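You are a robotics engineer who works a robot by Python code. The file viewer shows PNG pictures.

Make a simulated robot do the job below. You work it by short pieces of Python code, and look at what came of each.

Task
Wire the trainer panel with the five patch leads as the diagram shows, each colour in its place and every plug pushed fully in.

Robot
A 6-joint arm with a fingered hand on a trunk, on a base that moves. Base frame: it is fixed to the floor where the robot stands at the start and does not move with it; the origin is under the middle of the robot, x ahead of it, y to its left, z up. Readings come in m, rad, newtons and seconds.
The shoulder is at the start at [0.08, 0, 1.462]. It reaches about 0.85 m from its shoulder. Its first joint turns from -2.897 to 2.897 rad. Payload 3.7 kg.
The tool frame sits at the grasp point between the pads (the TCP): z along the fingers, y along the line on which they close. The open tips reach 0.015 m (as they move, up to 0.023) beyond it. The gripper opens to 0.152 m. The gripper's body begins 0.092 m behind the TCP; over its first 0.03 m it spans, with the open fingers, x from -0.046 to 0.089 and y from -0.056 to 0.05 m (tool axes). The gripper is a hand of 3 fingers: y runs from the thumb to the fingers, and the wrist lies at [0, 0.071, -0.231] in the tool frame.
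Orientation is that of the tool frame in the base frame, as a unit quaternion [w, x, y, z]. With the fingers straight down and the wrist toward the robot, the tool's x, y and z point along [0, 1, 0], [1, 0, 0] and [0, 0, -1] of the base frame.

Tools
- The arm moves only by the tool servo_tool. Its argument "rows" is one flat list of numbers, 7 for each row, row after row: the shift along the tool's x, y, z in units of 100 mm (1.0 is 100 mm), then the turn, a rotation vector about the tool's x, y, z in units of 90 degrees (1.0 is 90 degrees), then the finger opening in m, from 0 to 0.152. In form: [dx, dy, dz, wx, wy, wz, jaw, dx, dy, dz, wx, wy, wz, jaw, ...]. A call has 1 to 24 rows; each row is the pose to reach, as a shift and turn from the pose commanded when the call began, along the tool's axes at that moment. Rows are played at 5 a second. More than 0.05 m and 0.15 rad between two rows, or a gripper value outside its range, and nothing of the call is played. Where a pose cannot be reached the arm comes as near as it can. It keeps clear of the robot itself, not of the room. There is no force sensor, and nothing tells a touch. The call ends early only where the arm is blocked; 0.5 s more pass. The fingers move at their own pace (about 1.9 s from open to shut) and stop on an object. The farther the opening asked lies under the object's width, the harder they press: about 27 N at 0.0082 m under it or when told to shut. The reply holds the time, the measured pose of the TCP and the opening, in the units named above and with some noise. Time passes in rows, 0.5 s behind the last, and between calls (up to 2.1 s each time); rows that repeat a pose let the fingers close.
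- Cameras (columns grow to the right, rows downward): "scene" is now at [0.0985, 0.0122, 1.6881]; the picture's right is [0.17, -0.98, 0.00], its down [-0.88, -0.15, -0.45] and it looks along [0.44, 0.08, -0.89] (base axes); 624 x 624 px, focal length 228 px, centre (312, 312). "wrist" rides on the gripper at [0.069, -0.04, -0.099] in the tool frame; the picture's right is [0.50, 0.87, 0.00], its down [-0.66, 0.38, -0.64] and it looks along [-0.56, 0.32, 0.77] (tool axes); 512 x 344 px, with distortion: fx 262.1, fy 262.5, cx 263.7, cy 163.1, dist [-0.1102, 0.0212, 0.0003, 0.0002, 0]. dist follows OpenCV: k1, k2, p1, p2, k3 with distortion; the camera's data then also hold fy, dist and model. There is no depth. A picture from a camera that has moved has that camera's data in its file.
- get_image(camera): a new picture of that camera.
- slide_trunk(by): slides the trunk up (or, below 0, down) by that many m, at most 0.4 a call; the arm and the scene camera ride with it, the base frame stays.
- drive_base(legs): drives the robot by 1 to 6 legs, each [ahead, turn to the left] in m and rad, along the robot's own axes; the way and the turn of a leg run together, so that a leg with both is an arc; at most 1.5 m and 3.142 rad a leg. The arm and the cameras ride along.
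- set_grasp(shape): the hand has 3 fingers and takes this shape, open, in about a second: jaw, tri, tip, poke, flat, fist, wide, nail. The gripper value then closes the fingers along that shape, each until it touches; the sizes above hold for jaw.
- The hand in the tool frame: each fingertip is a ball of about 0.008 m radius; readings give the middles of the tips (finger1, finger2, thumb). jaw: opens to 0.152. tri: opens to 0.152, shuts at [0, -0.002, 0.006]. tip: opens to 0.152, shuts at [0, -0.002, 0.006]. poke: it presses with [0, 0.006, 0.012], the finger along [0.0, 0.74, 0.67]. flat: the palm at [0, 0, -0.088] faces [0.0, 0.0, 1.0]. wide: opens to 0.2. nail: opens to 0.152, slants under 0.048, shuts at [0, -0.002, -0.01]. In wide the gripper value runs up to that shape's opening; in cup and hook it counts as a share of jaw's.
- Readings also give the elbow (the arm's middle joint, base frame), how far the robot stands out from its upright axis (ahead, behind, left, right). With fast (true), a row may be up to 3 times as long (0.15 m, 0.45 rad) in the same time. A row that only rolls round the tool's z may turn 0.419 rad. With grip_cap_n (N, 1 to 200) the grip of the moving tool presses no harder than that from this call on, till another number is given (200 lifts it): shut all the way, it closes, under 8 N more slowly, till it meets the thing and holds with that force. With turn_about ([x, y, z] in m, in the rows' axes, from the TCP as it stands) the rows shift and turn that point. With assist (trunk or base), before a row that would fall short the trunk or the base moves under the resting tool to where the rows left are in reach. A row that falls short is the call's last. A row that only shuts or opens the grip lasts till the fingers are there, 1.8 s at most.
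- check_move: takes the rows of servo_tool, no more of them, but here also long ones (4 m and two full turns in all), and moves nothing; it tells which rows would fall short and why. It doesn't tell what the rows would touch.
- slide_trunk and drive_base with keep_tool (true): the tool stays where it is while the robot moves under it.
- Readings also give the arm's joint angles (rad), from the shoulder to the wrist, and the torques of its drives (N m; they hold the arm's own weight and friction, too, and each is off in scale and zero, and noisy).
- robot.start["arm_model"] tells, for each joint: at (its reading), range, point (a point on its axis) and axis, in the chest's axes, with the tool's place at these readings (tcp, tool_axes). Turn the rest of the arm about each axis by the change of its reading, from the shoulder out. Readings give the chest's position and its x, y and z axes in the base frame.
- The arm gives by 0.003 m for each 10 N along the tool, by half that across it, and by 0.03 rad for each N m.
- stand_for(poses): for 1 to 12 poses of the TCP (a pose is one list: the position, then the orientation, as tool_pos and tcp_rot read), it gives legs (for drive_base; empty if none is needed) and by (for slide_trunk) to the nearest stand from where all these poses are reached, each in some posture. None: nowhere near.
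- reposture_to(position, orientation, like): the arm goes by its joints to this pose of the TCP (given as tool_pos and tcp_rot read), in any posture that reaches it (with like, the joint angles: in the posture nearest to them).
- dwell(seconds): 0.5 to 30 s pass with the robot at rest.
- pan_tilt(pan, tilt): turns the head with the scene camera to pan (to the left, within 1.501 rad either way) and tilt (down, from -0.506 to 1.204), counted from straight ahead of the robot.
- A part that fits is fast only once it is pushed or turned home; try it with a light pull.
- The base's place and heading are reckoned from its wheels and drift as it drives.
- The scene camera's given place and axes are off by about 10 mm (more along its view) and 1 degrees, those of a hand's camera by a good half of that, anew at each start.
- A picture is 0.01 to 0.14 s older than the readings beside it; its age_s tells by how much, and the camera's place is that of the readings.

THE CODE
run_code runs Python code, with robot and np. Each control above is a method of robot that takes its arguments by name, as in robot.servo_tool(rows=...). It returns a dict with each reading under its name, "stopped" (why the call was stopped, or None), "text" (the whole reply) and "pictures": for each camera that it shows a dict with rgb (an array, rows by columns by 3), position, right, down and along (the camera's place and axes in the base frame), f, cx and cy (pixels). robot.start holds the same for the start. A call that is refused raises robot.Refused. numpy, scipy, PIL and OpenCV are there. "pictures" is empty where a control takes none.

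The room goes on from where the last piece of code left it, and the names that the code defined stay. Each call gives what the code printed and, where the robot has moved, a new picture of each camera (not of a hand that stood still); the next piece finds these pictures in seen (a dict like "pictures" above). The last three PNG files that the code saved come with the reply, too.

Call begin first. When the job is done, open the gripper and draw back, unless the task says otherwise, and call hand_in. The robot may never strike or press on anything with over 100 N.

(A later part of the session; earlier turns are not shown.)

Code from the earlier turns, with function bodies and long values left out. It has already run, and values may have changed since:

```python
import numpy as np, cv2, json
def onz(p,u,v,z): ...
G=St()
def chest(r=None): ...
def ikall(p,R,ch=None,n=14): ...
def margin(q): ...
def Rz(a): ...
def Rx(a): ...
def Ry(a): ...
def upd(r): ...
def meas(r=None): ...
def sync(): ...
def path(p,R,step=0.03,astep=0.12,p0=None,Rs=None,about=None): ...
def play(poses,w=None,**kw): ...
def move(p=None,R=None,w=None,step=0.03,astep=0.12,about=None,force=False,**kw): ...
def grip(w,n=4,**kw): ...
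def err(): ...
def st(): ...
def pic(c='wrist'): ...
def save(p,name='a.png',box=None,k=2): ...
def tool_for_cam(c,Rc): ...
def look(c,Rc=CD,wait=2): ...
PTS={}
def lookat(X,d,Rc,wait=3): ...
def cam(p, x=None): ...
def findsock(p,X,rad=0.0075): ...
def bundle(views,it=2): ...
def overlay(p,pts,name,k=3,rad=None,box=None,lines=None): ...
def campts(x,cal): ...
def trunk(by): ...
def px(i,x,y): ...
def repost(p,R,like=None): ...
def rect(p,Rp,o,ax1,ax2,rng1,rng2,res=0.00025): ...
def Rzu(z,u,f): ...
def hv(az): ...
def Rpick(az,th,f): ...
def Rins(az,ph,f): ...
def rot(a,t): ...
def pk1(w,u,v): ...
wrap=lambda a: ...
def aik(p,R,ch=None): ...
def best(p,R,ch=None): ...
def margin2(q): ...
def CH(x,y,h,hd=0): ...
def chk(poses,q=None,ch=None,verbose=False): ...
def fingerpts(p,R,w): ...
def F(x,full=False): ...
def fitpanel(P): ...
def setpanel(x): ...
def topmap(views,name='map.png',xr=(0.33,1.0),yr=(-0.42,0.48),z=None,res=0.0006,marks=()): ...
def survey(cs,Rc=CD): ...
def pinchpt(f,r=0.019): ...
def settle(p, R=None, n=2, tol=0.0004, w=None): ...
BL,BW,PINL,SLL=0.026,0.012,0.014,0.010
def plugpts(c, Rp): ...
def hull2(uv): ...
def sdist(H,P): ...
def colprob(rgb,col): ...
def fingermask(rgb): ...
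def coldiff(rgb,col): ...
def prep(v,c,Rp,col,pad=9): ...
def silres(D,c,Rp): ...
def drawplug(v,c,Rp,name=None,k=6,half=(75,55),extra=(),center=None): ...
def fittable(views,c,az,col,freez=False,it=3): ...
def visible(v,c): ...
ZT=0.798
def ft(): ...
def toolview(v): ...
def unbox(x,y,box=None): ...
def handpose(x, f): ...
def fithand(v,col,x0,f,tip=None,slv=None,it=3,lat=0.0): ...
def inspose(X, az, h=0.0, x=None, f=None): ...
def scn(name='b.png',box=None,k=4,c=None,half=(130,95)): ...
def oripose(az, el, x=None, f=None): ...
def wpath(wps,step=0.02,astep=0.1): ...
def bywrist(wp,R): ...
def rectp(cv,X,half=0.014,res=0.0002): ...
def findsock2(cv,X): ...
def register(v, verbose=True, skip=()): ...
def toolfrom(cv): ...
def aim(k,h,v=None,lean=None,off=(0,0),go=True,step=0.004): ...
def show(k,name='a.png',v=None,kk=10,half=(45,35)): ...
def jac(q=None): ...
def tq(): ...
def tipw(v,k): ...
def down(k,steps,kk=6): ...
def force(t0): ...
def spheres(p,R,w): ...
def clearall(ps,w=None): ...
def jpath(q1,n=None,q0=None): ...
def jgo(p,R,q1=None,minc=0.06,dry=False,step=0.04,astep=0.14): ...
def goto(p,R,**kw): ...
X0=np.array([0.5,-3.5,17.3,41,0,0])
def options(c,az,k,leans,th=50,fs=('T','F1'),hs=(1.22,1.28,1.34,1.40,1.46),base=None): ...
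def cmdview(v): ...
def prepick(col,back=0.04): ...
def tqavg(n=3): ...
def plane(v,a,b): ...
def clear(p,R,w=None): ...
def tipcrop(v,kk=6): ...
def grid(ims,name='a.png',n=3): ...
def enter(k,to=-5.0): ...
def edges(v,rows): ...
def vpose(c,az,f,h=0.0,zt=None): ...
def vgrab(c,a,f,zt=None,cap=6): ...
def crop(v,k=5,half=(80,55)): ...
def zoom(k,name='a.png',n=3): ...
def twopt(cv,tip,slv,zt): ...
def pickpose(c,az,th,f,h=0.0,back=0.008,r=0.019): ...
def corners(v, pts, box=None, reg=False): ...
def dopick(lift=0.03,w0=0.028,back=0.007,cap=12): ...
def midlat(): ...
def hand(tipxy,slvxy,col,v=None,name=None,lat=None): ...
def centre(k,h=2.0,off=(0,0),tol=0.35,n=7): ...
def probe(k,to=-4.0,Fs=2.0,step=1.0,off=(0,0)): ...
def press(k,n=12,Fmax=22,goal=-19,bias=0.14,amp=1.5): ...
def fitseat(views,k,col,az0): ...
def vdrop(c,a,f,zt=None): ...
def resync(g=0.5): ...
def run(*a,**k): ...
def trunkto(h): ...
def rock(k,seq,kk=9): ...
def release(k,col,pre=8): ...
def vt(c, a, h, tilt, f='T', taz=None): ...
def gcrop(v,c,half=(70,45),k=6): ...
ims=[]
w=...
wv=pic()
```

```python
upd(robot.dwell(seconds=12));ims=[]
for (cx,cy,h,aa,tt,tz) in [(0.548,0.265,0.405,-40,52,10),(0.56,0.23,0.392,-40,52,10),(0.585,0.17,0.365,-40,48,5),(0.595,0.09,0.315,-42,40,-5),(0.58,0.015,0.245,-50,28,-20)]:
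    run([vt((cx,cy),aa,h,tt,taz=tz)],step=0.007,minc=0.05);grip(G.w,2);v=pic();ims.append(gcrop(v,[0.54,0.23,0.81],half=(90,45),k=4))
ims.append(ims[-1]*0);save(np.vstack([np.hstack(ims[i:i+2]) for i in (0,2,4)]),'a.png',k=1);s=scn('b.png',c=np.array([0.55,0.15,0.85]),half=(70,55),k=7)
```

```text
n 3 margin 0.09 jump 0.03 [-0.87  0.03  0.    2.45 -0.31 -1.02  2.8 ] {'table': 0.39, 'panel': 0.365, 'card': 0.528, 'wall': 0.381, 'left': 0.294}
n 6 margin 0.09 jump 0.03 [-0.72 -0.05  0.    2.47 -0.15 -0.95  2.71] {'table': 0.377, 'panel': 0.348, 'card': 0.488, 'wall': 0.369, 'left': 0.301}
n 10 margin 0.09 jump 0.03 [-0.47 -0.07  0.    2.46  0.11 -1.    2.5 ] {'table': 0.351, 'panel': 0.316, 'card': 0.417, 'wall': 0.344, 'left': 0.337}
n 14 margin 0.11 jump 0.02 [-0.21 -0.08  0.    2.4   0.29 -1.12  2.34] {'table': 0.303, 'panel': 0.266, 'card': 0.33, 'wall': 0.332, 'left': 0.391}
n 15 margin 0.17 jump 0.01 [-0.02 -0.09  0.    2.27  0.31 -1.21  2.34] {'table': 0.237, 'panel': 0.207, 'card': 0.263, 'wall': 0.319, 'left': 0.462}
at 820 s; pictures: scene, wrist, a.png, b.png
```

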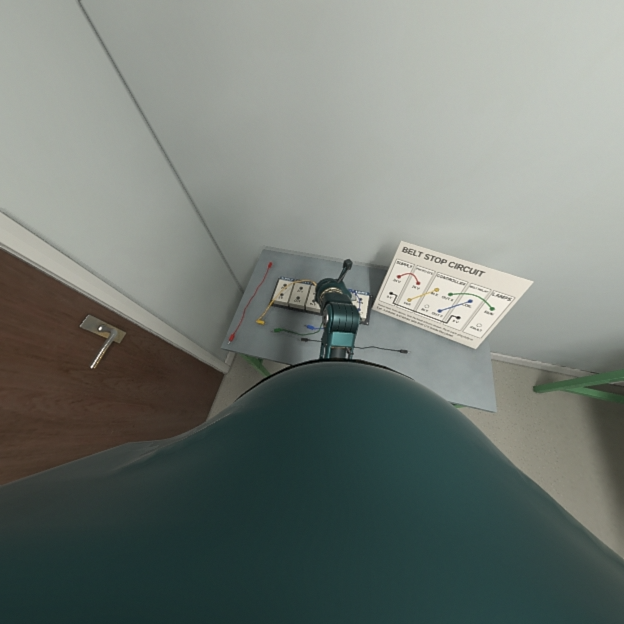

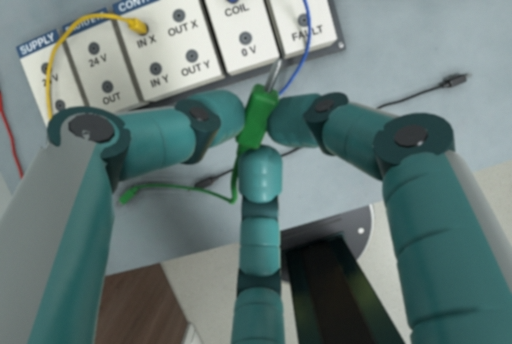

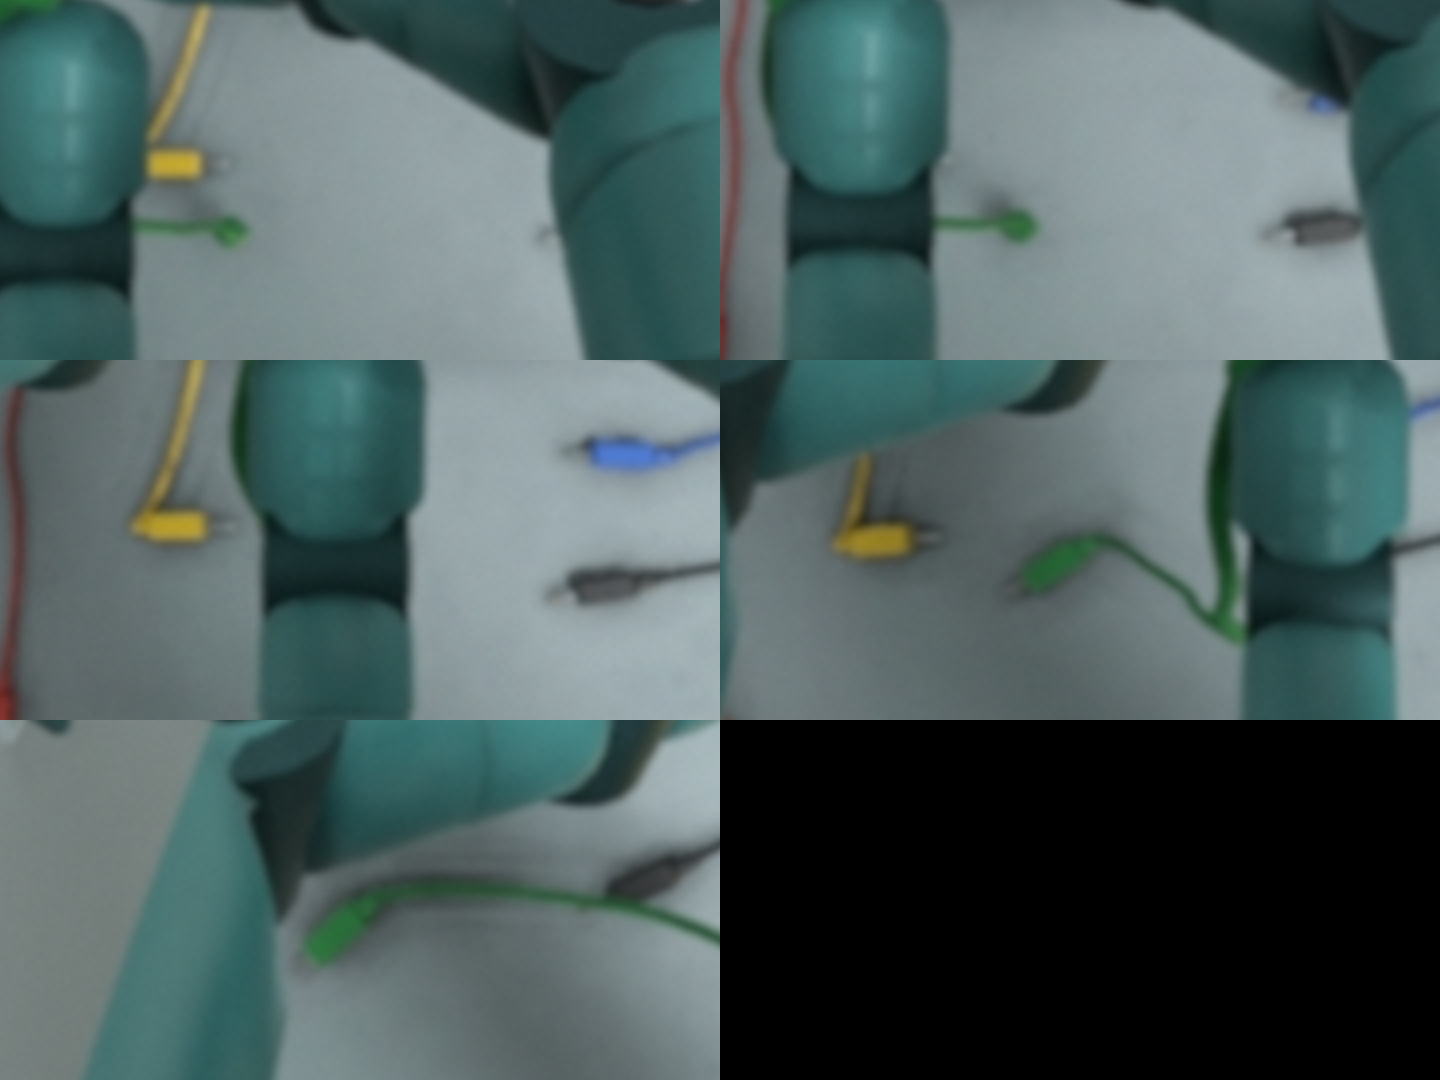

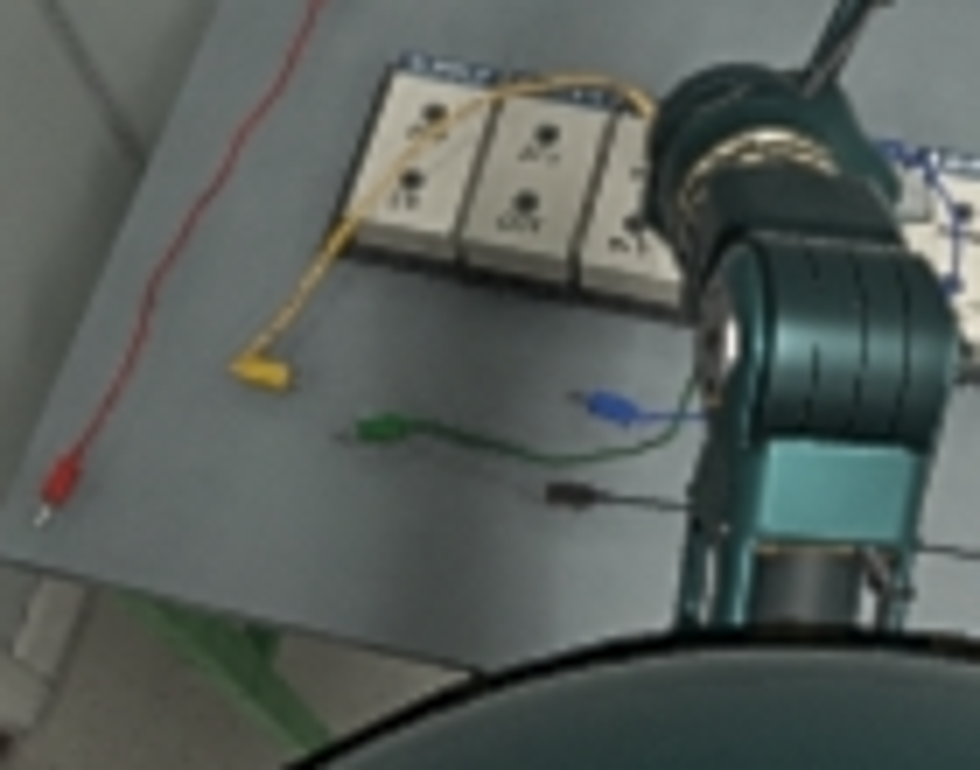

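```python
w=[vt((0.57,-0.07),-65,0.17,15,taz=-40),vt((0.567,-0.14),-75,0.09,5),vt((0.568,-0.172),-78,0.035,0),vt((0.568,-0.174),-78,0.012,0)]
run(w,step=0.008,minc=0.005);print(G.r['width'],ft());s=scn('b.png',c=np.array([0.55,0.1,0.85]),half=(80,55),k=7)
```

```text
n 40 margin 0.31 jump 0.04 [ 0.54  0.24  0.    1.13  0.59 -0.91  2.13] {'table': 0.012, 'panel': 0.055, 'card': 0.08, 'wall': 0.294, 'left': 0.532}
0.019 [[10.8, 6.4, 3.1], [-12.2, 7.3, 3.9], [0.6, -17.3, 6.1]]
at 829 s; pictures: scene, wrist, b.png
```

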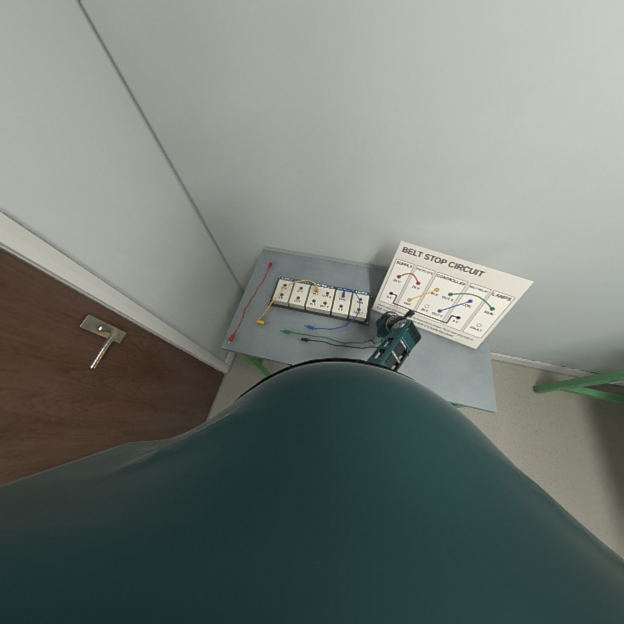

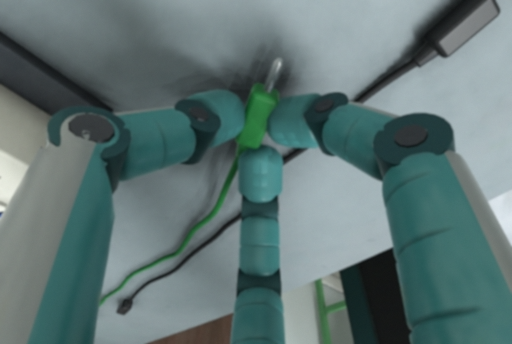

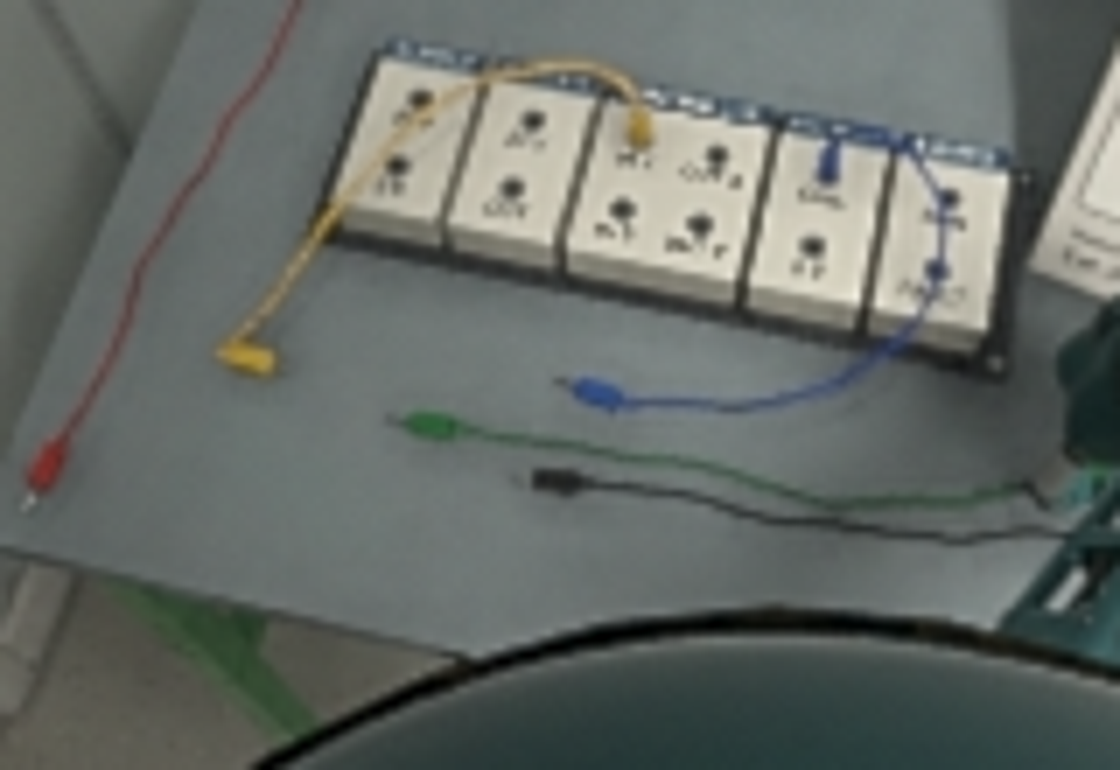

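```python
vdrop((0.566,-0.172),-76,'T',ZT);v=pic();a=fittable([v],np.array([0.566,-0.172,ZT+0.006]),-76,'g');print(a);GR=a
drawplug(v,a[0],Rz(a[1]),'a.png',half=(90,60))
s=pic('scene');print(onz(s,286.5,331.7,ZT+0.006),onz(s,309.5,327.3,ZT+0.006))
options(np.array([0.535,0.205,ZT+0.006]),88,'OUTX',[165,180,195],fs=('T',))
```

```text
n 1 margin 0.93 jump 0.06 [ 0.55  0.25  0.    1.1   0.61 -0.91  2.08] {'table': 0.006, 'panel': 0.05, 'card': 0.078, 'wall': 0.294, 'left': 0.723}
0.019 [[10.8, 6.4, 3.1], [-12.2, 7.3, 3.9], [0.6, -17.3, 6.1]]
(array([ 0.5672, -0.1769,  0.804 ]), np.float64(-66.93136308184683), np.float64(0.13633549992879737))
[0.5316 0.1789 0.804 ] [0.568  0.0874 0.804 ]
T 1.22 pick 0.3 [ 0.1  0.1  1.7  1.6 -1.6  1.8] []
T 1.28 pick 0.29 [ 0.1  0.1  1.4  1.6 -1.6  1.6] []
T 1.34 pick 0.29 [ 0.1  0.2  1.1  1.6 -1.6  1.3] []
T 1.4 pick 0.18 [ 0.1  0.3  0.6  1.6 -1.6  1. ] []
at 835 s; pictures: scene, wrist, a.png
```

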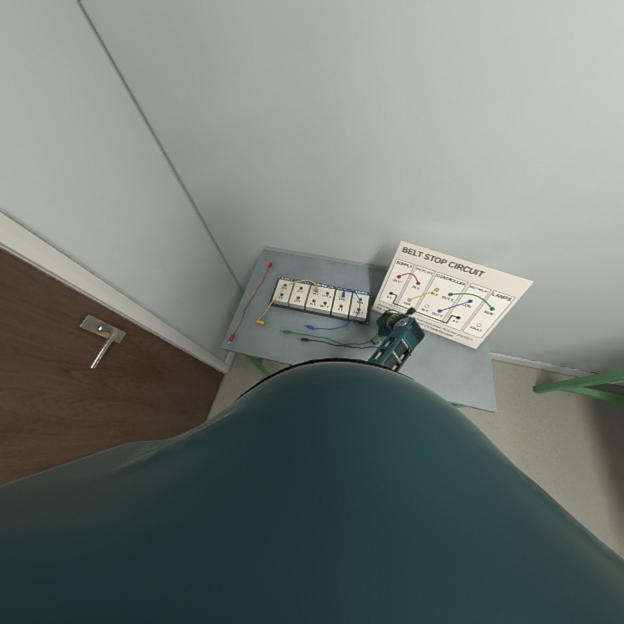

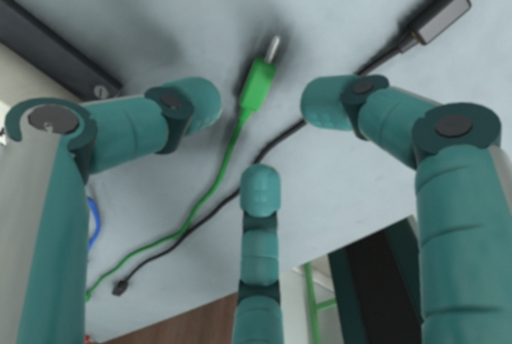

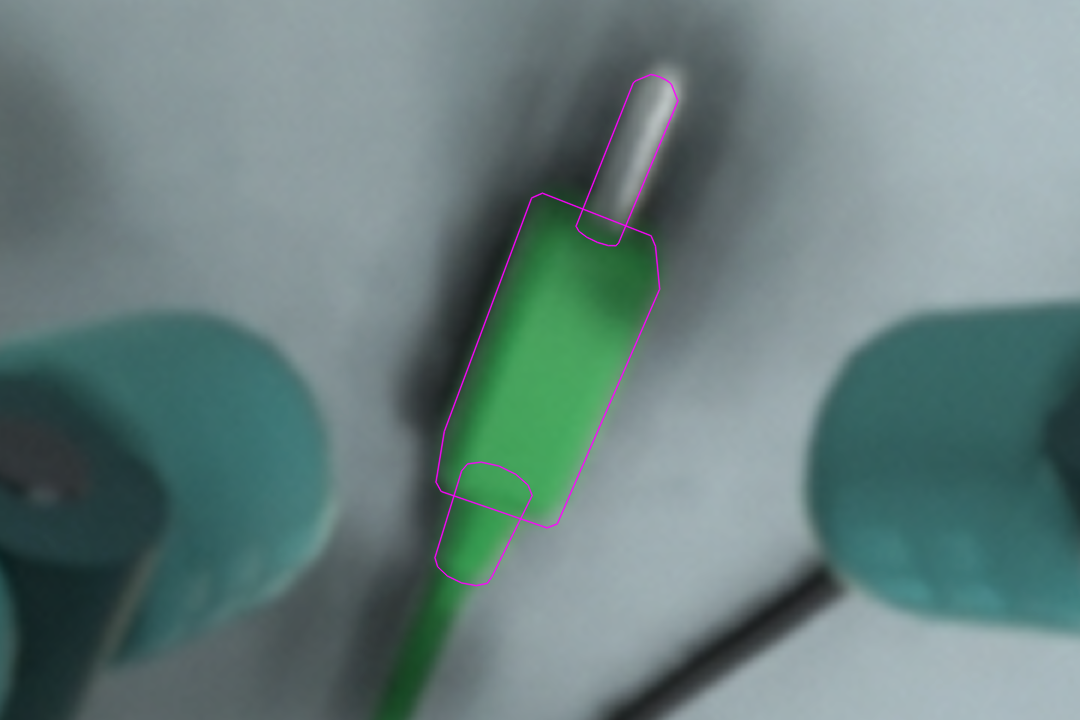

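```python
def tippose(X,az,el,x=None,f='T'):
    x=G.x if x is None else x;R=oripose(az,el,x,f);c,Rp=handpose(x,f);return np.array(X,float)-R@(c+Rp[:,0]*(BL/2+PINL)),R
def mgs(p,R,hs=(1.22,1.28,1.34,1.40,1.46),sign=1):
    c0,C=chest();o=[]
    for h in hs:
        qs=[q for q in aik(p,R,(np.array([c0[0],c0[1],h]),C))]
        if not qs: o.append(None);continue
        q=max(qs,key=margin);o.append((round(float(margin(q)),2),round(float(q[3]),1),round(float(q[6]),1)))
    return o
print(X0,G.x)
for X,az_,el in [((0.535,0.23,0.87),88,0),((0.56,0.2,0.89),95,30),((0.58,0.17,0.89),110,55),((0.62,0.15,0.90),135,75),((0.66,0.10,0.91),160,90),((0.70,0.07,0.91),180,90),(PTS['OUTX'],180,90),(PTS['OUTX']-[0,0,0.02],180,90),(PTS['OUTX'],195,90)]:
    print(X,az_,el,mgs(*tippose(X,az_,el,X0)))
```

```text
[ 0.5 -3.5 17.3 41.   0.   0. ] [ 0.8115 -0.5283 19.1978 42.6507 -0.4687  0.3455]
(0.535, 0.23, 0.87) 88 0 [(0.39, 1.9, 2.1), (0.39, 1.7, 1.8), (0.39, 1.5, 1.6), (0.4, 1.2, 1.4), (0.41, 0.7, 1.0)]
(0.56, 0.2, 0.89) 95 30 [(0.03, 1.9, 2.4), (0.11, 1.8, 2.2), (0.2, 1.7, 2.0), (0.3, 1.5, 1.8), (0.42, 1.3, 1.6)]
(0.58, 0.17, 0.89) 110 55 [(-0.31, 1.8, 2.2), (-0.2, 1.7, 2.0), (-0.06, 1.6, 1.9), (0.1, 1.5, 1.7), (0.27, 1.3, 1.6)]
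(0.62, 0.15, 0.9) 135 75 [(-0.52, 1.7, 1.5), (-0.37, 1.7, 1.4), (-0.2, 1.6, 1.4), (-0.02, 1.5, 1.3), (0.19, 1.3, 1.2)]
(0.66, 0.1, 0.91) 160 90 [(-0.56, 2.0, 0.7), (-0.38, 1.9, 0.7), (-0.19, 1.8, 0.7), (0.01, 1.7, 0.7), (0.23, 1.5, 0.7)]
(0.7, 0.07, 0.91) 180 90 [(-0.52, 1.9, 0.2), (-0.35, 1.8, 0.2), (-0.16, 1.7, 0.2), (0.04, 1.6, 0.2), (0.26, 1.4, 0.2)]
[0.7231 0.0658 0.8424] 180 90 [(-0.27, 1.7, 0.2), (-0.09, 1.6, 0.2), (0.11, 1.5, 0.2), (0.33, 1.3, 0.2), (0.58, 1.0, 0.2)]
[0.7231 0.0658 0.8224] 180 90 [(-0.21, 1.7, 0.2), (-0.02, 1.6, 0.2), (0.18, 1.4, 0.2), (0.41, 1.2, 0.2), (0.68, 0.9, 0.2)]
[0.7231 0.0658 0.8424] 195 90 [(-0.27, 1.7, -0.2), (-0.09, 1.6, -0.2), (0.11, 1.5, -0.2), (0.33, 1.3, -0.2), (0.58, 1.0, -0.2)]
at 835 s; pictures: none, as the robot has not moved
```

```python
G.c=np.array([0.534,0.203,ZT+0.006]);G.az=90;G.f='T';G.th=49;G.zt=ZT
move(G.p+[-0.02,0,0.12],step=0.02)
p0,R=pickpose(G.c,G.az,G.th,G.f)
jgo(p0-0.04*R[:,2]+[0,0,0.09],R,minc=0.05)
trunkto(1.36)
prepick('g',back=0.035);save(G.v['rgb'],'b.png',k=2)
```

```text
jgo n 27 {'table': 0.089, 'panel': 0.077, 'card': 0.14, 'wall': 0.27, 'left': 0.398} box [ 0.53 -0.16  0.92] [0.56 0.17 0.96] [ 0.15  0.24  0.    1.03  1.51 -1.71  1.27]
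trunk 1.3627 margin 0.28 [-0.2  0.3  0.8]
n 8 margin 0.28 jump 0.07 [ 0.15  0.22  0.    1.12  1.52 -1.71  1.34] {'table': 0.021, 'panel': 0.047, 'card': 0.174, 'wall': 0.307, 'left': 0.395}
(array([0.5339, 0.2071, 0.804 ]), np.float64(94.20790334779713), np.float64(0.1942179372077973)) (array([0.5339, 0.2059, 0.804 ]), np.float64(94.93764621707585), np.float64(0.21566145076867066))
at 847 s; pictures: scene, wrist, a.png, b.png
```

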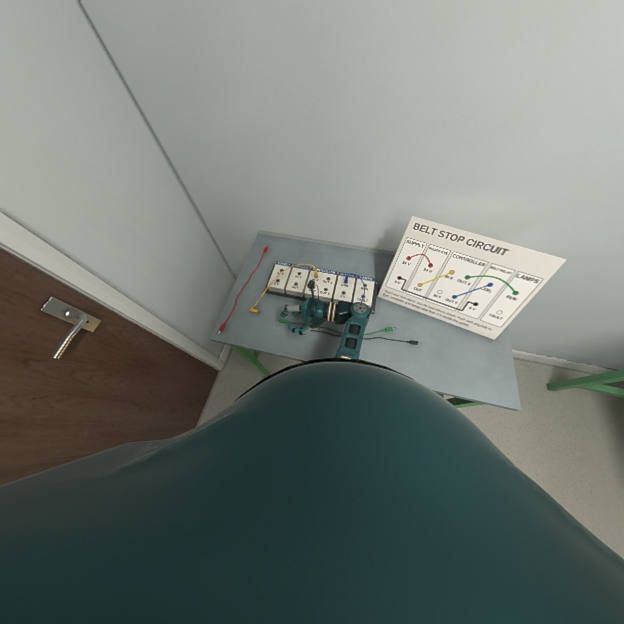

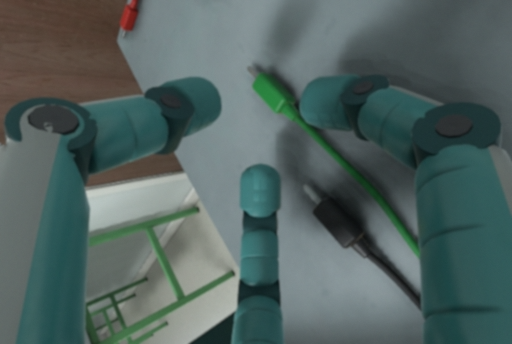

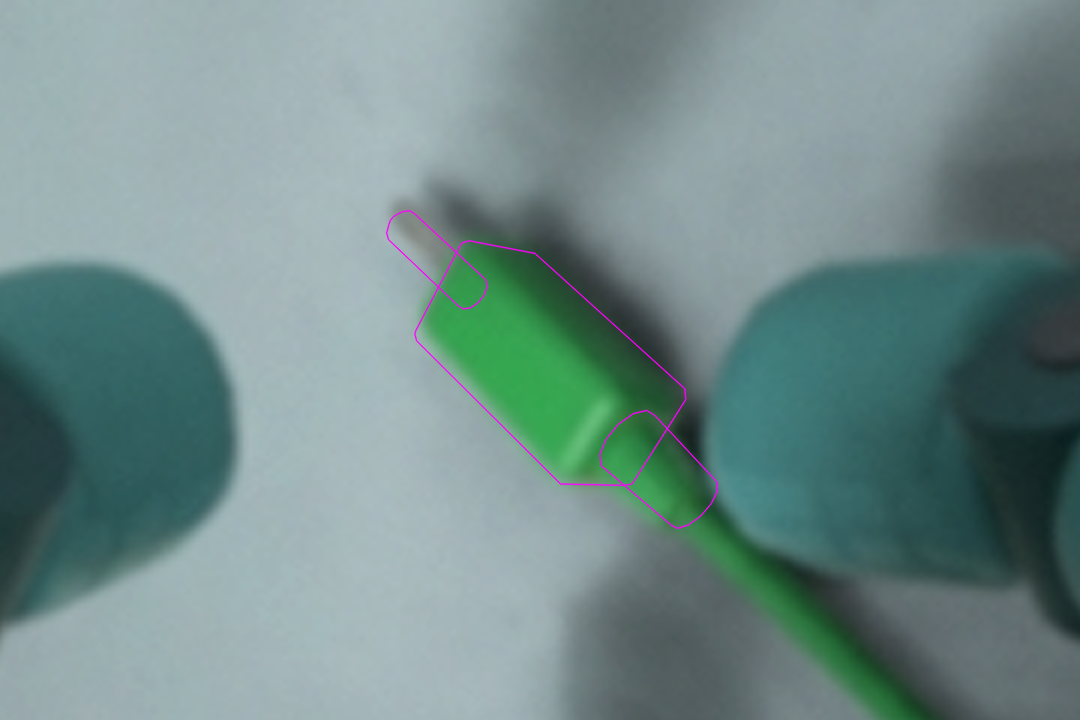

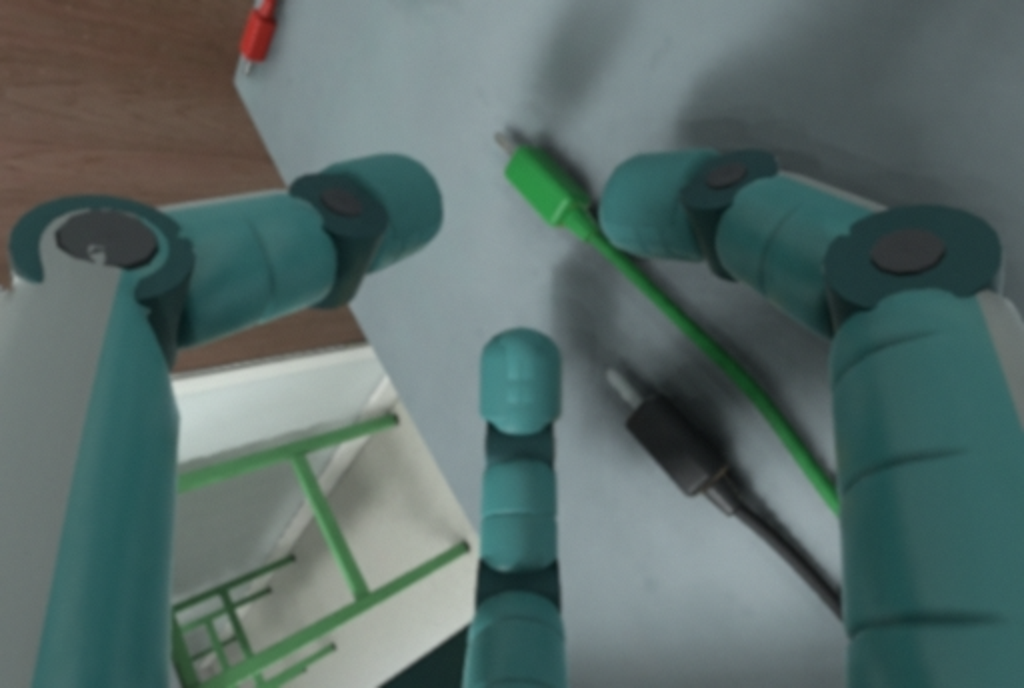

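```python
G.az=93.0;G.c[0]+=0.0002
dopick(back=0.0095)
```

```text
n 4 margin 0.31 jump 0.03 [ 0.06  0.26  0.    1.04  1.52 -1.68  1.3 ] {'table': 0.018, 'panel': 0.047, 'card': 0.174, 'wall': 0.303, 'left': 0.37}
3 [-0.3  0.  -0.4] | 1 [ 0.  -0.9 -0.2] | -1 [-0.5 -1.6  3.1] | -2 [-0.9 -1.1  4.4] | 
0.021 [-0.2  0.   1.9] 0.022 | 0.016 [-0.1 -1.4  5.5] 0.0164 | 0.006 [-0.1 -1.5  3.7] 0.0135 | 
 0.0135 [[10.8, 6.5, 5.2], [-12.3, 7.0, 5.1], [0.3, -4.0, -0.5]]
0.0134 [[10.8, 6.5, 5.2], [-12.3, 7.0, 5.1], [0.3, -4.0, -0.5]]
at 861 s; pictures: scene, wrist, a.png, b.png
```

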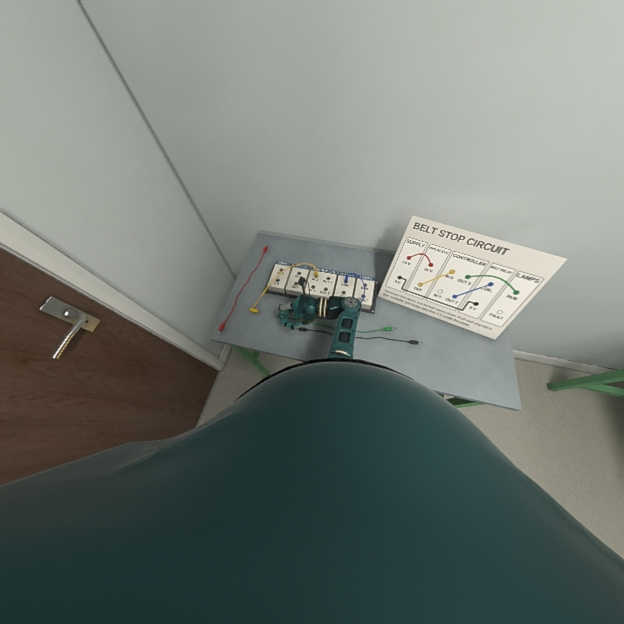

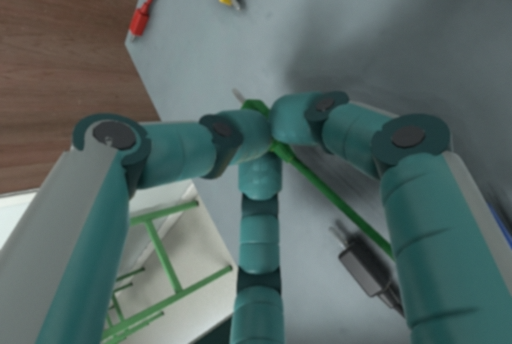

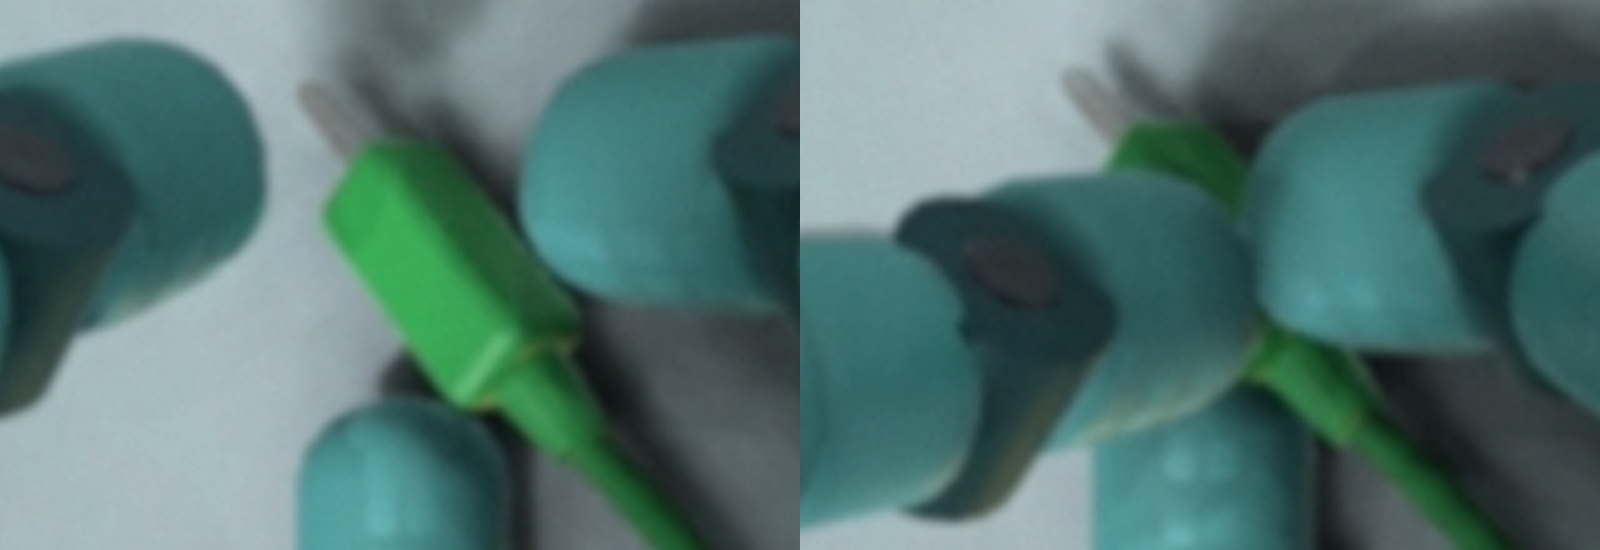

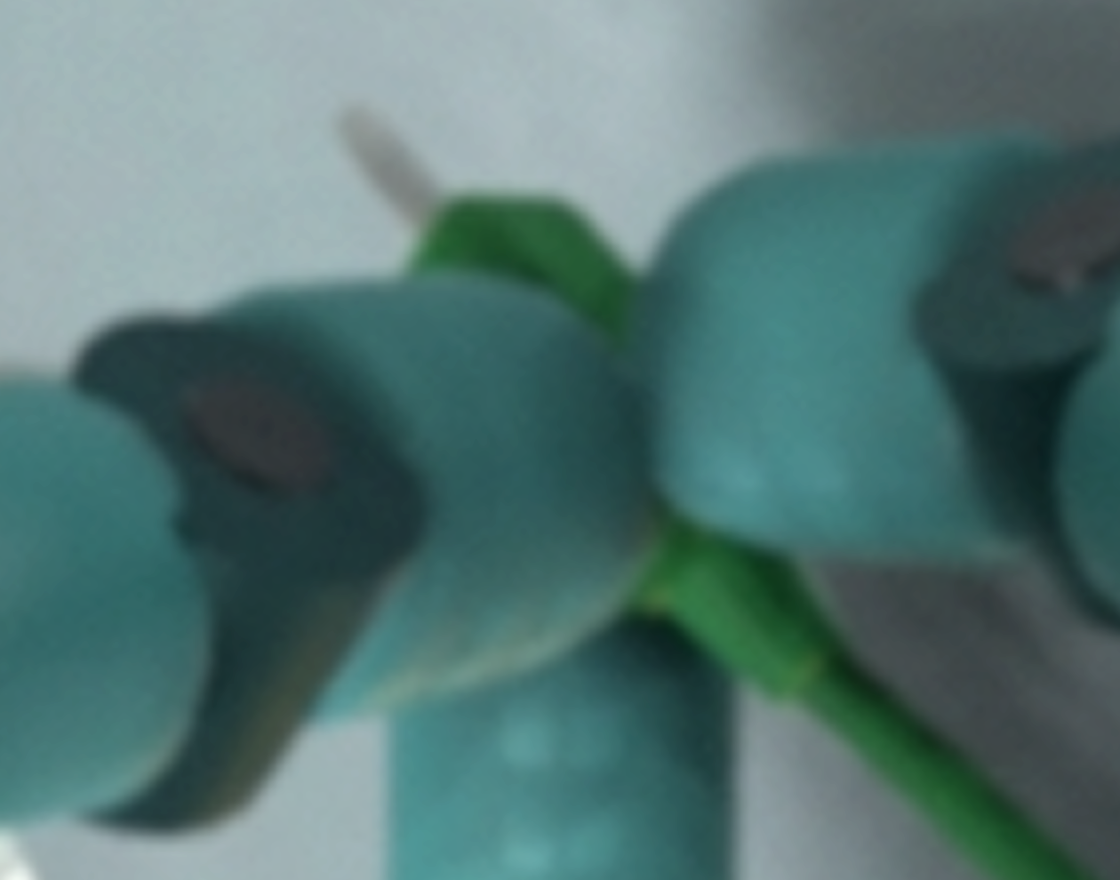

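```python
hand((363,132),(805,668),'g',name='a.png')
G.lean=182
run([tippose((0.54,0.19,0.87),93,0)],step=0.012,minc=0.01)
trunkto(1.45)
run([tippose((0.56,0.14,0.885),97,30),tippose((0.58,0.11,0.885),112,55),tippose((0.62,0.09,0.90),138,75),tippose((0.67,0.075,0.90),165,90),tippose((0.705,0.067,0.885),G.lean,90)],step=0.012,astep=0.08,minc=0.01)
print(G.r['width'],ft());G.v=pic();save(crop(G.v,k=8,half=(70,55)),'b.png',k=1)
```

```text
in hand [ 0.6 -1.  18.  40.5  0.5  0.3] [234.9375  91.0625] [290.1875 158.0625] lat 0.52
n 5 margin 0.21 jump 0.03 [ 0.19  0.25  0.    1.22  1.54 -1.8   1.46] {'table': 0.036, 'panel': 0.054, 'card': 0.171, 'wall': 0.296, 'left': 0.387}
trunk 1.4481 margin 0.21 [ 1.2  0.5 -0.9]
n 33 margin 0.05 jump 0.25 [-0.14  0.37  0.    1.35  0.01 -1.71  0.1 ] {'table': 0.067, 'panel': 0.057, 'card': 0.178, 'wall': 0.226, 'left': 0.373}
0.0134 [[10.8, 6.5, 5.2], [-12.3, 7.0, 5.1], [0.3, -4.0, -0.5]]
at 872 s; pictures: scene, wrist, a.png, b.png
```

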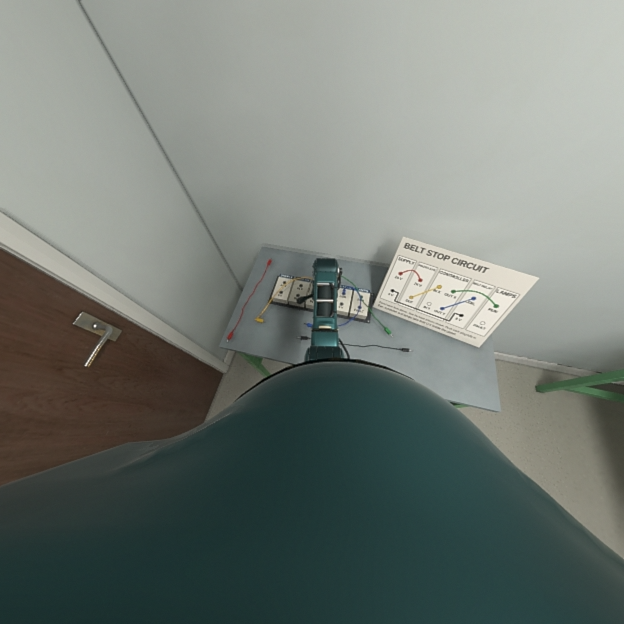

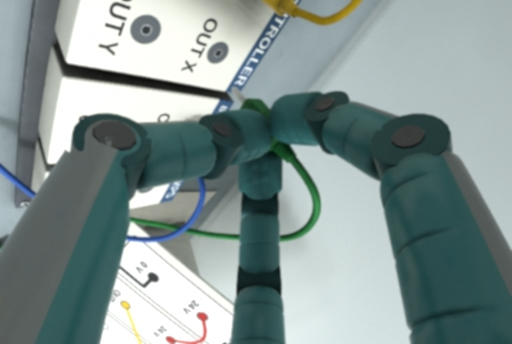

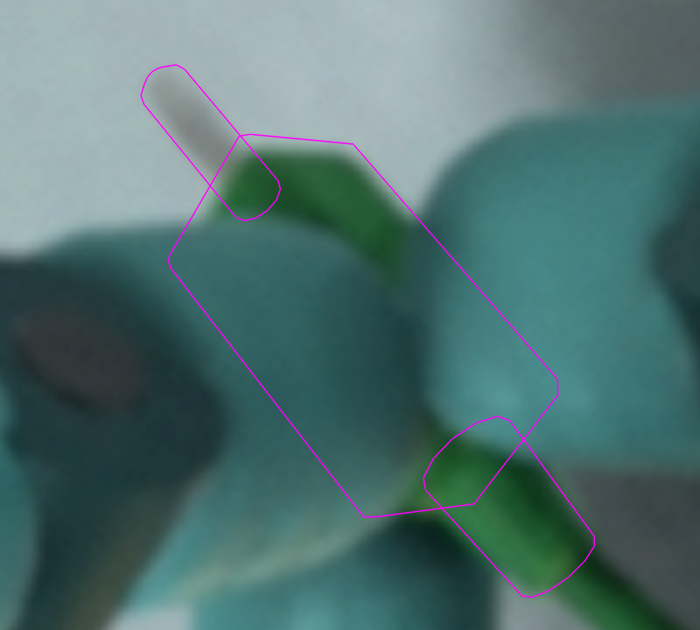

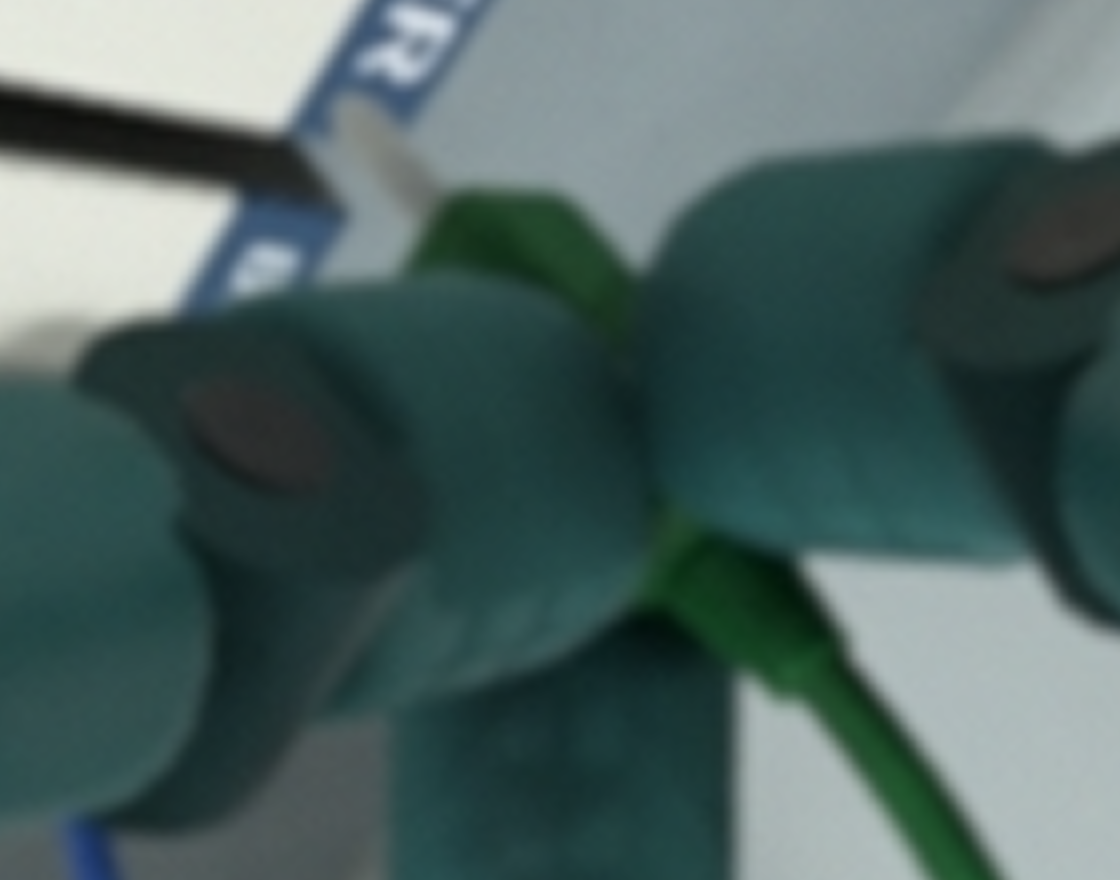

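```python
k='OUTX'
hand((361,127),(810,668),'g')
aim(k,0.02);aim(k,0.012);G.v=pic();save(crop(G.v,k=8,half=(70,55)),'b.png',k=1)
```

```text
in hand [ 0.5 -1.1 18.2 41.6  0.   0.3] [234.6875  90.4375] [290.8125 158.0625] lat 0.52
reg [('OUTX', 72, 7.8), ('OUTY', 72, 7.9)] [-0.59  1.02 -0.18  0.67  0.48  0.31] res 0.0
tip now [-18.43   2.05  44.04] axis [-0.019  0.008 -1.   ]
reg [('OUTX', 72, 7.8), ('OUTY', 72, 7.9), ('RUN', 34, 7.4)] [ 0.13 -0.43  0.63  0.95 -0.2   0.23] res 0.5
tip now [-1.16 -0.67 19.59] axis [-0.002  0.    -1.   ]
at 875 s; pictures: scene, wrist, b.png
```

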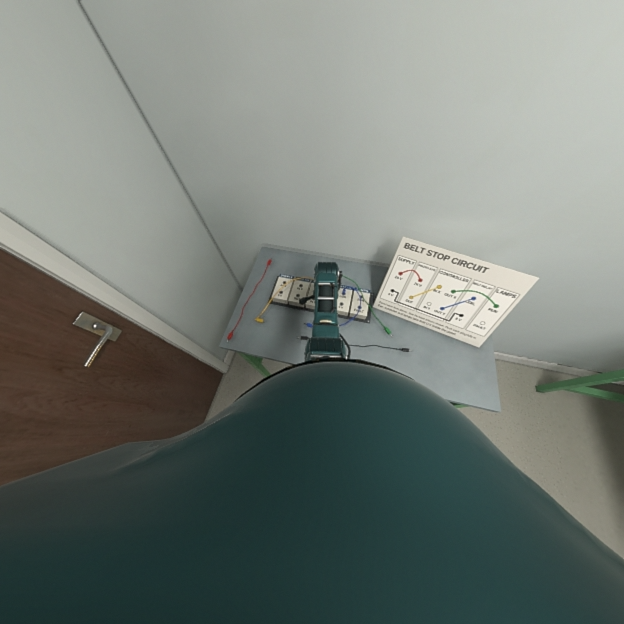

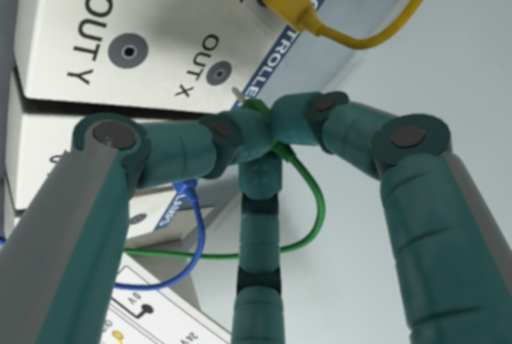

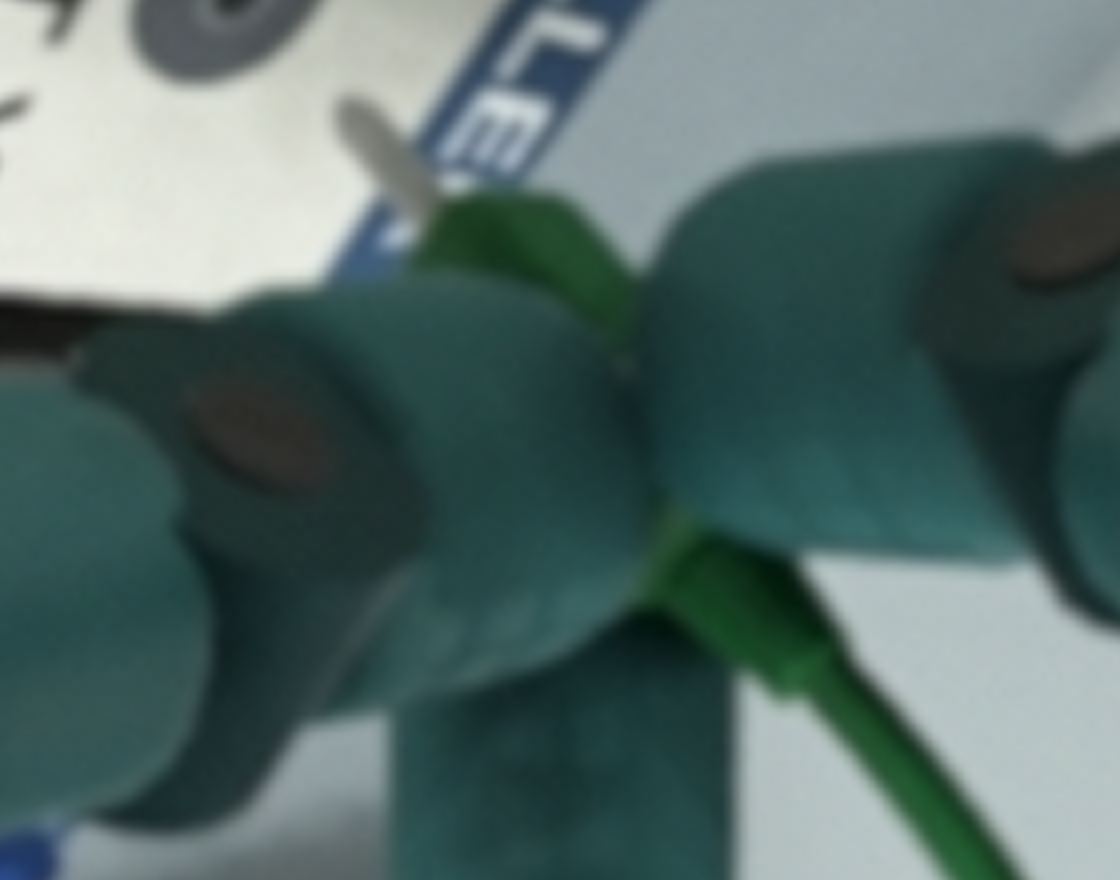

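```python
hand((360,124),(810,668),'g')
aim(k,0.007);aim(k,0.004);centre(k);probe(k);zoom(k,'b.png',2)
```

```text
in hand [ 0.5 -1.1 18.2 41.9 -0.2  0.3] [234.5625  90.0625] [290.8125 158.0625] lat 0.52
reg [('OUTX', 72, 7.8), ('OUTY', 72, 7.9), ('RUN', 34, 7.5)] [ 0.4   0.54  0.66 -0.01 -0.94  0.48] res 0.2
tip now [ 0.9   0.25 12.85] axis [-0.006  0.004 -1.   ]
reg [('OUTX', 71, 7.8), ('OUTY', 72, 7.9), ('RUN', 51, 7.6)] [-0.06 -0.34 -0.25  0.44 -0.96  1.01] res 0.5
tip now [-0.55  0.05  5.85] axis [-0.008  0.005 -1.   ]
c [-0.  -0.4  4.2] c [ 0.1 -0.5  3. ] c [ 0.1 -0.5  3.2] c [0.6 0.7 1.5] c [-0.5  0.4  2.3] c [-0.4 -0.7  1.9] c [0.7 0.5 2. ] 
[-0.3  0.6  1.7] [-0.4 -0.1  0.7]
[-0.  -0.5  0.4] [-1.4 -0.1  2.1]
camera dir [-0.7   0.38  0.6 ] plan: up=+x, left=+y, 30px/mm
at 882 s; pictures: scene, wrist, a.png, b.png
```

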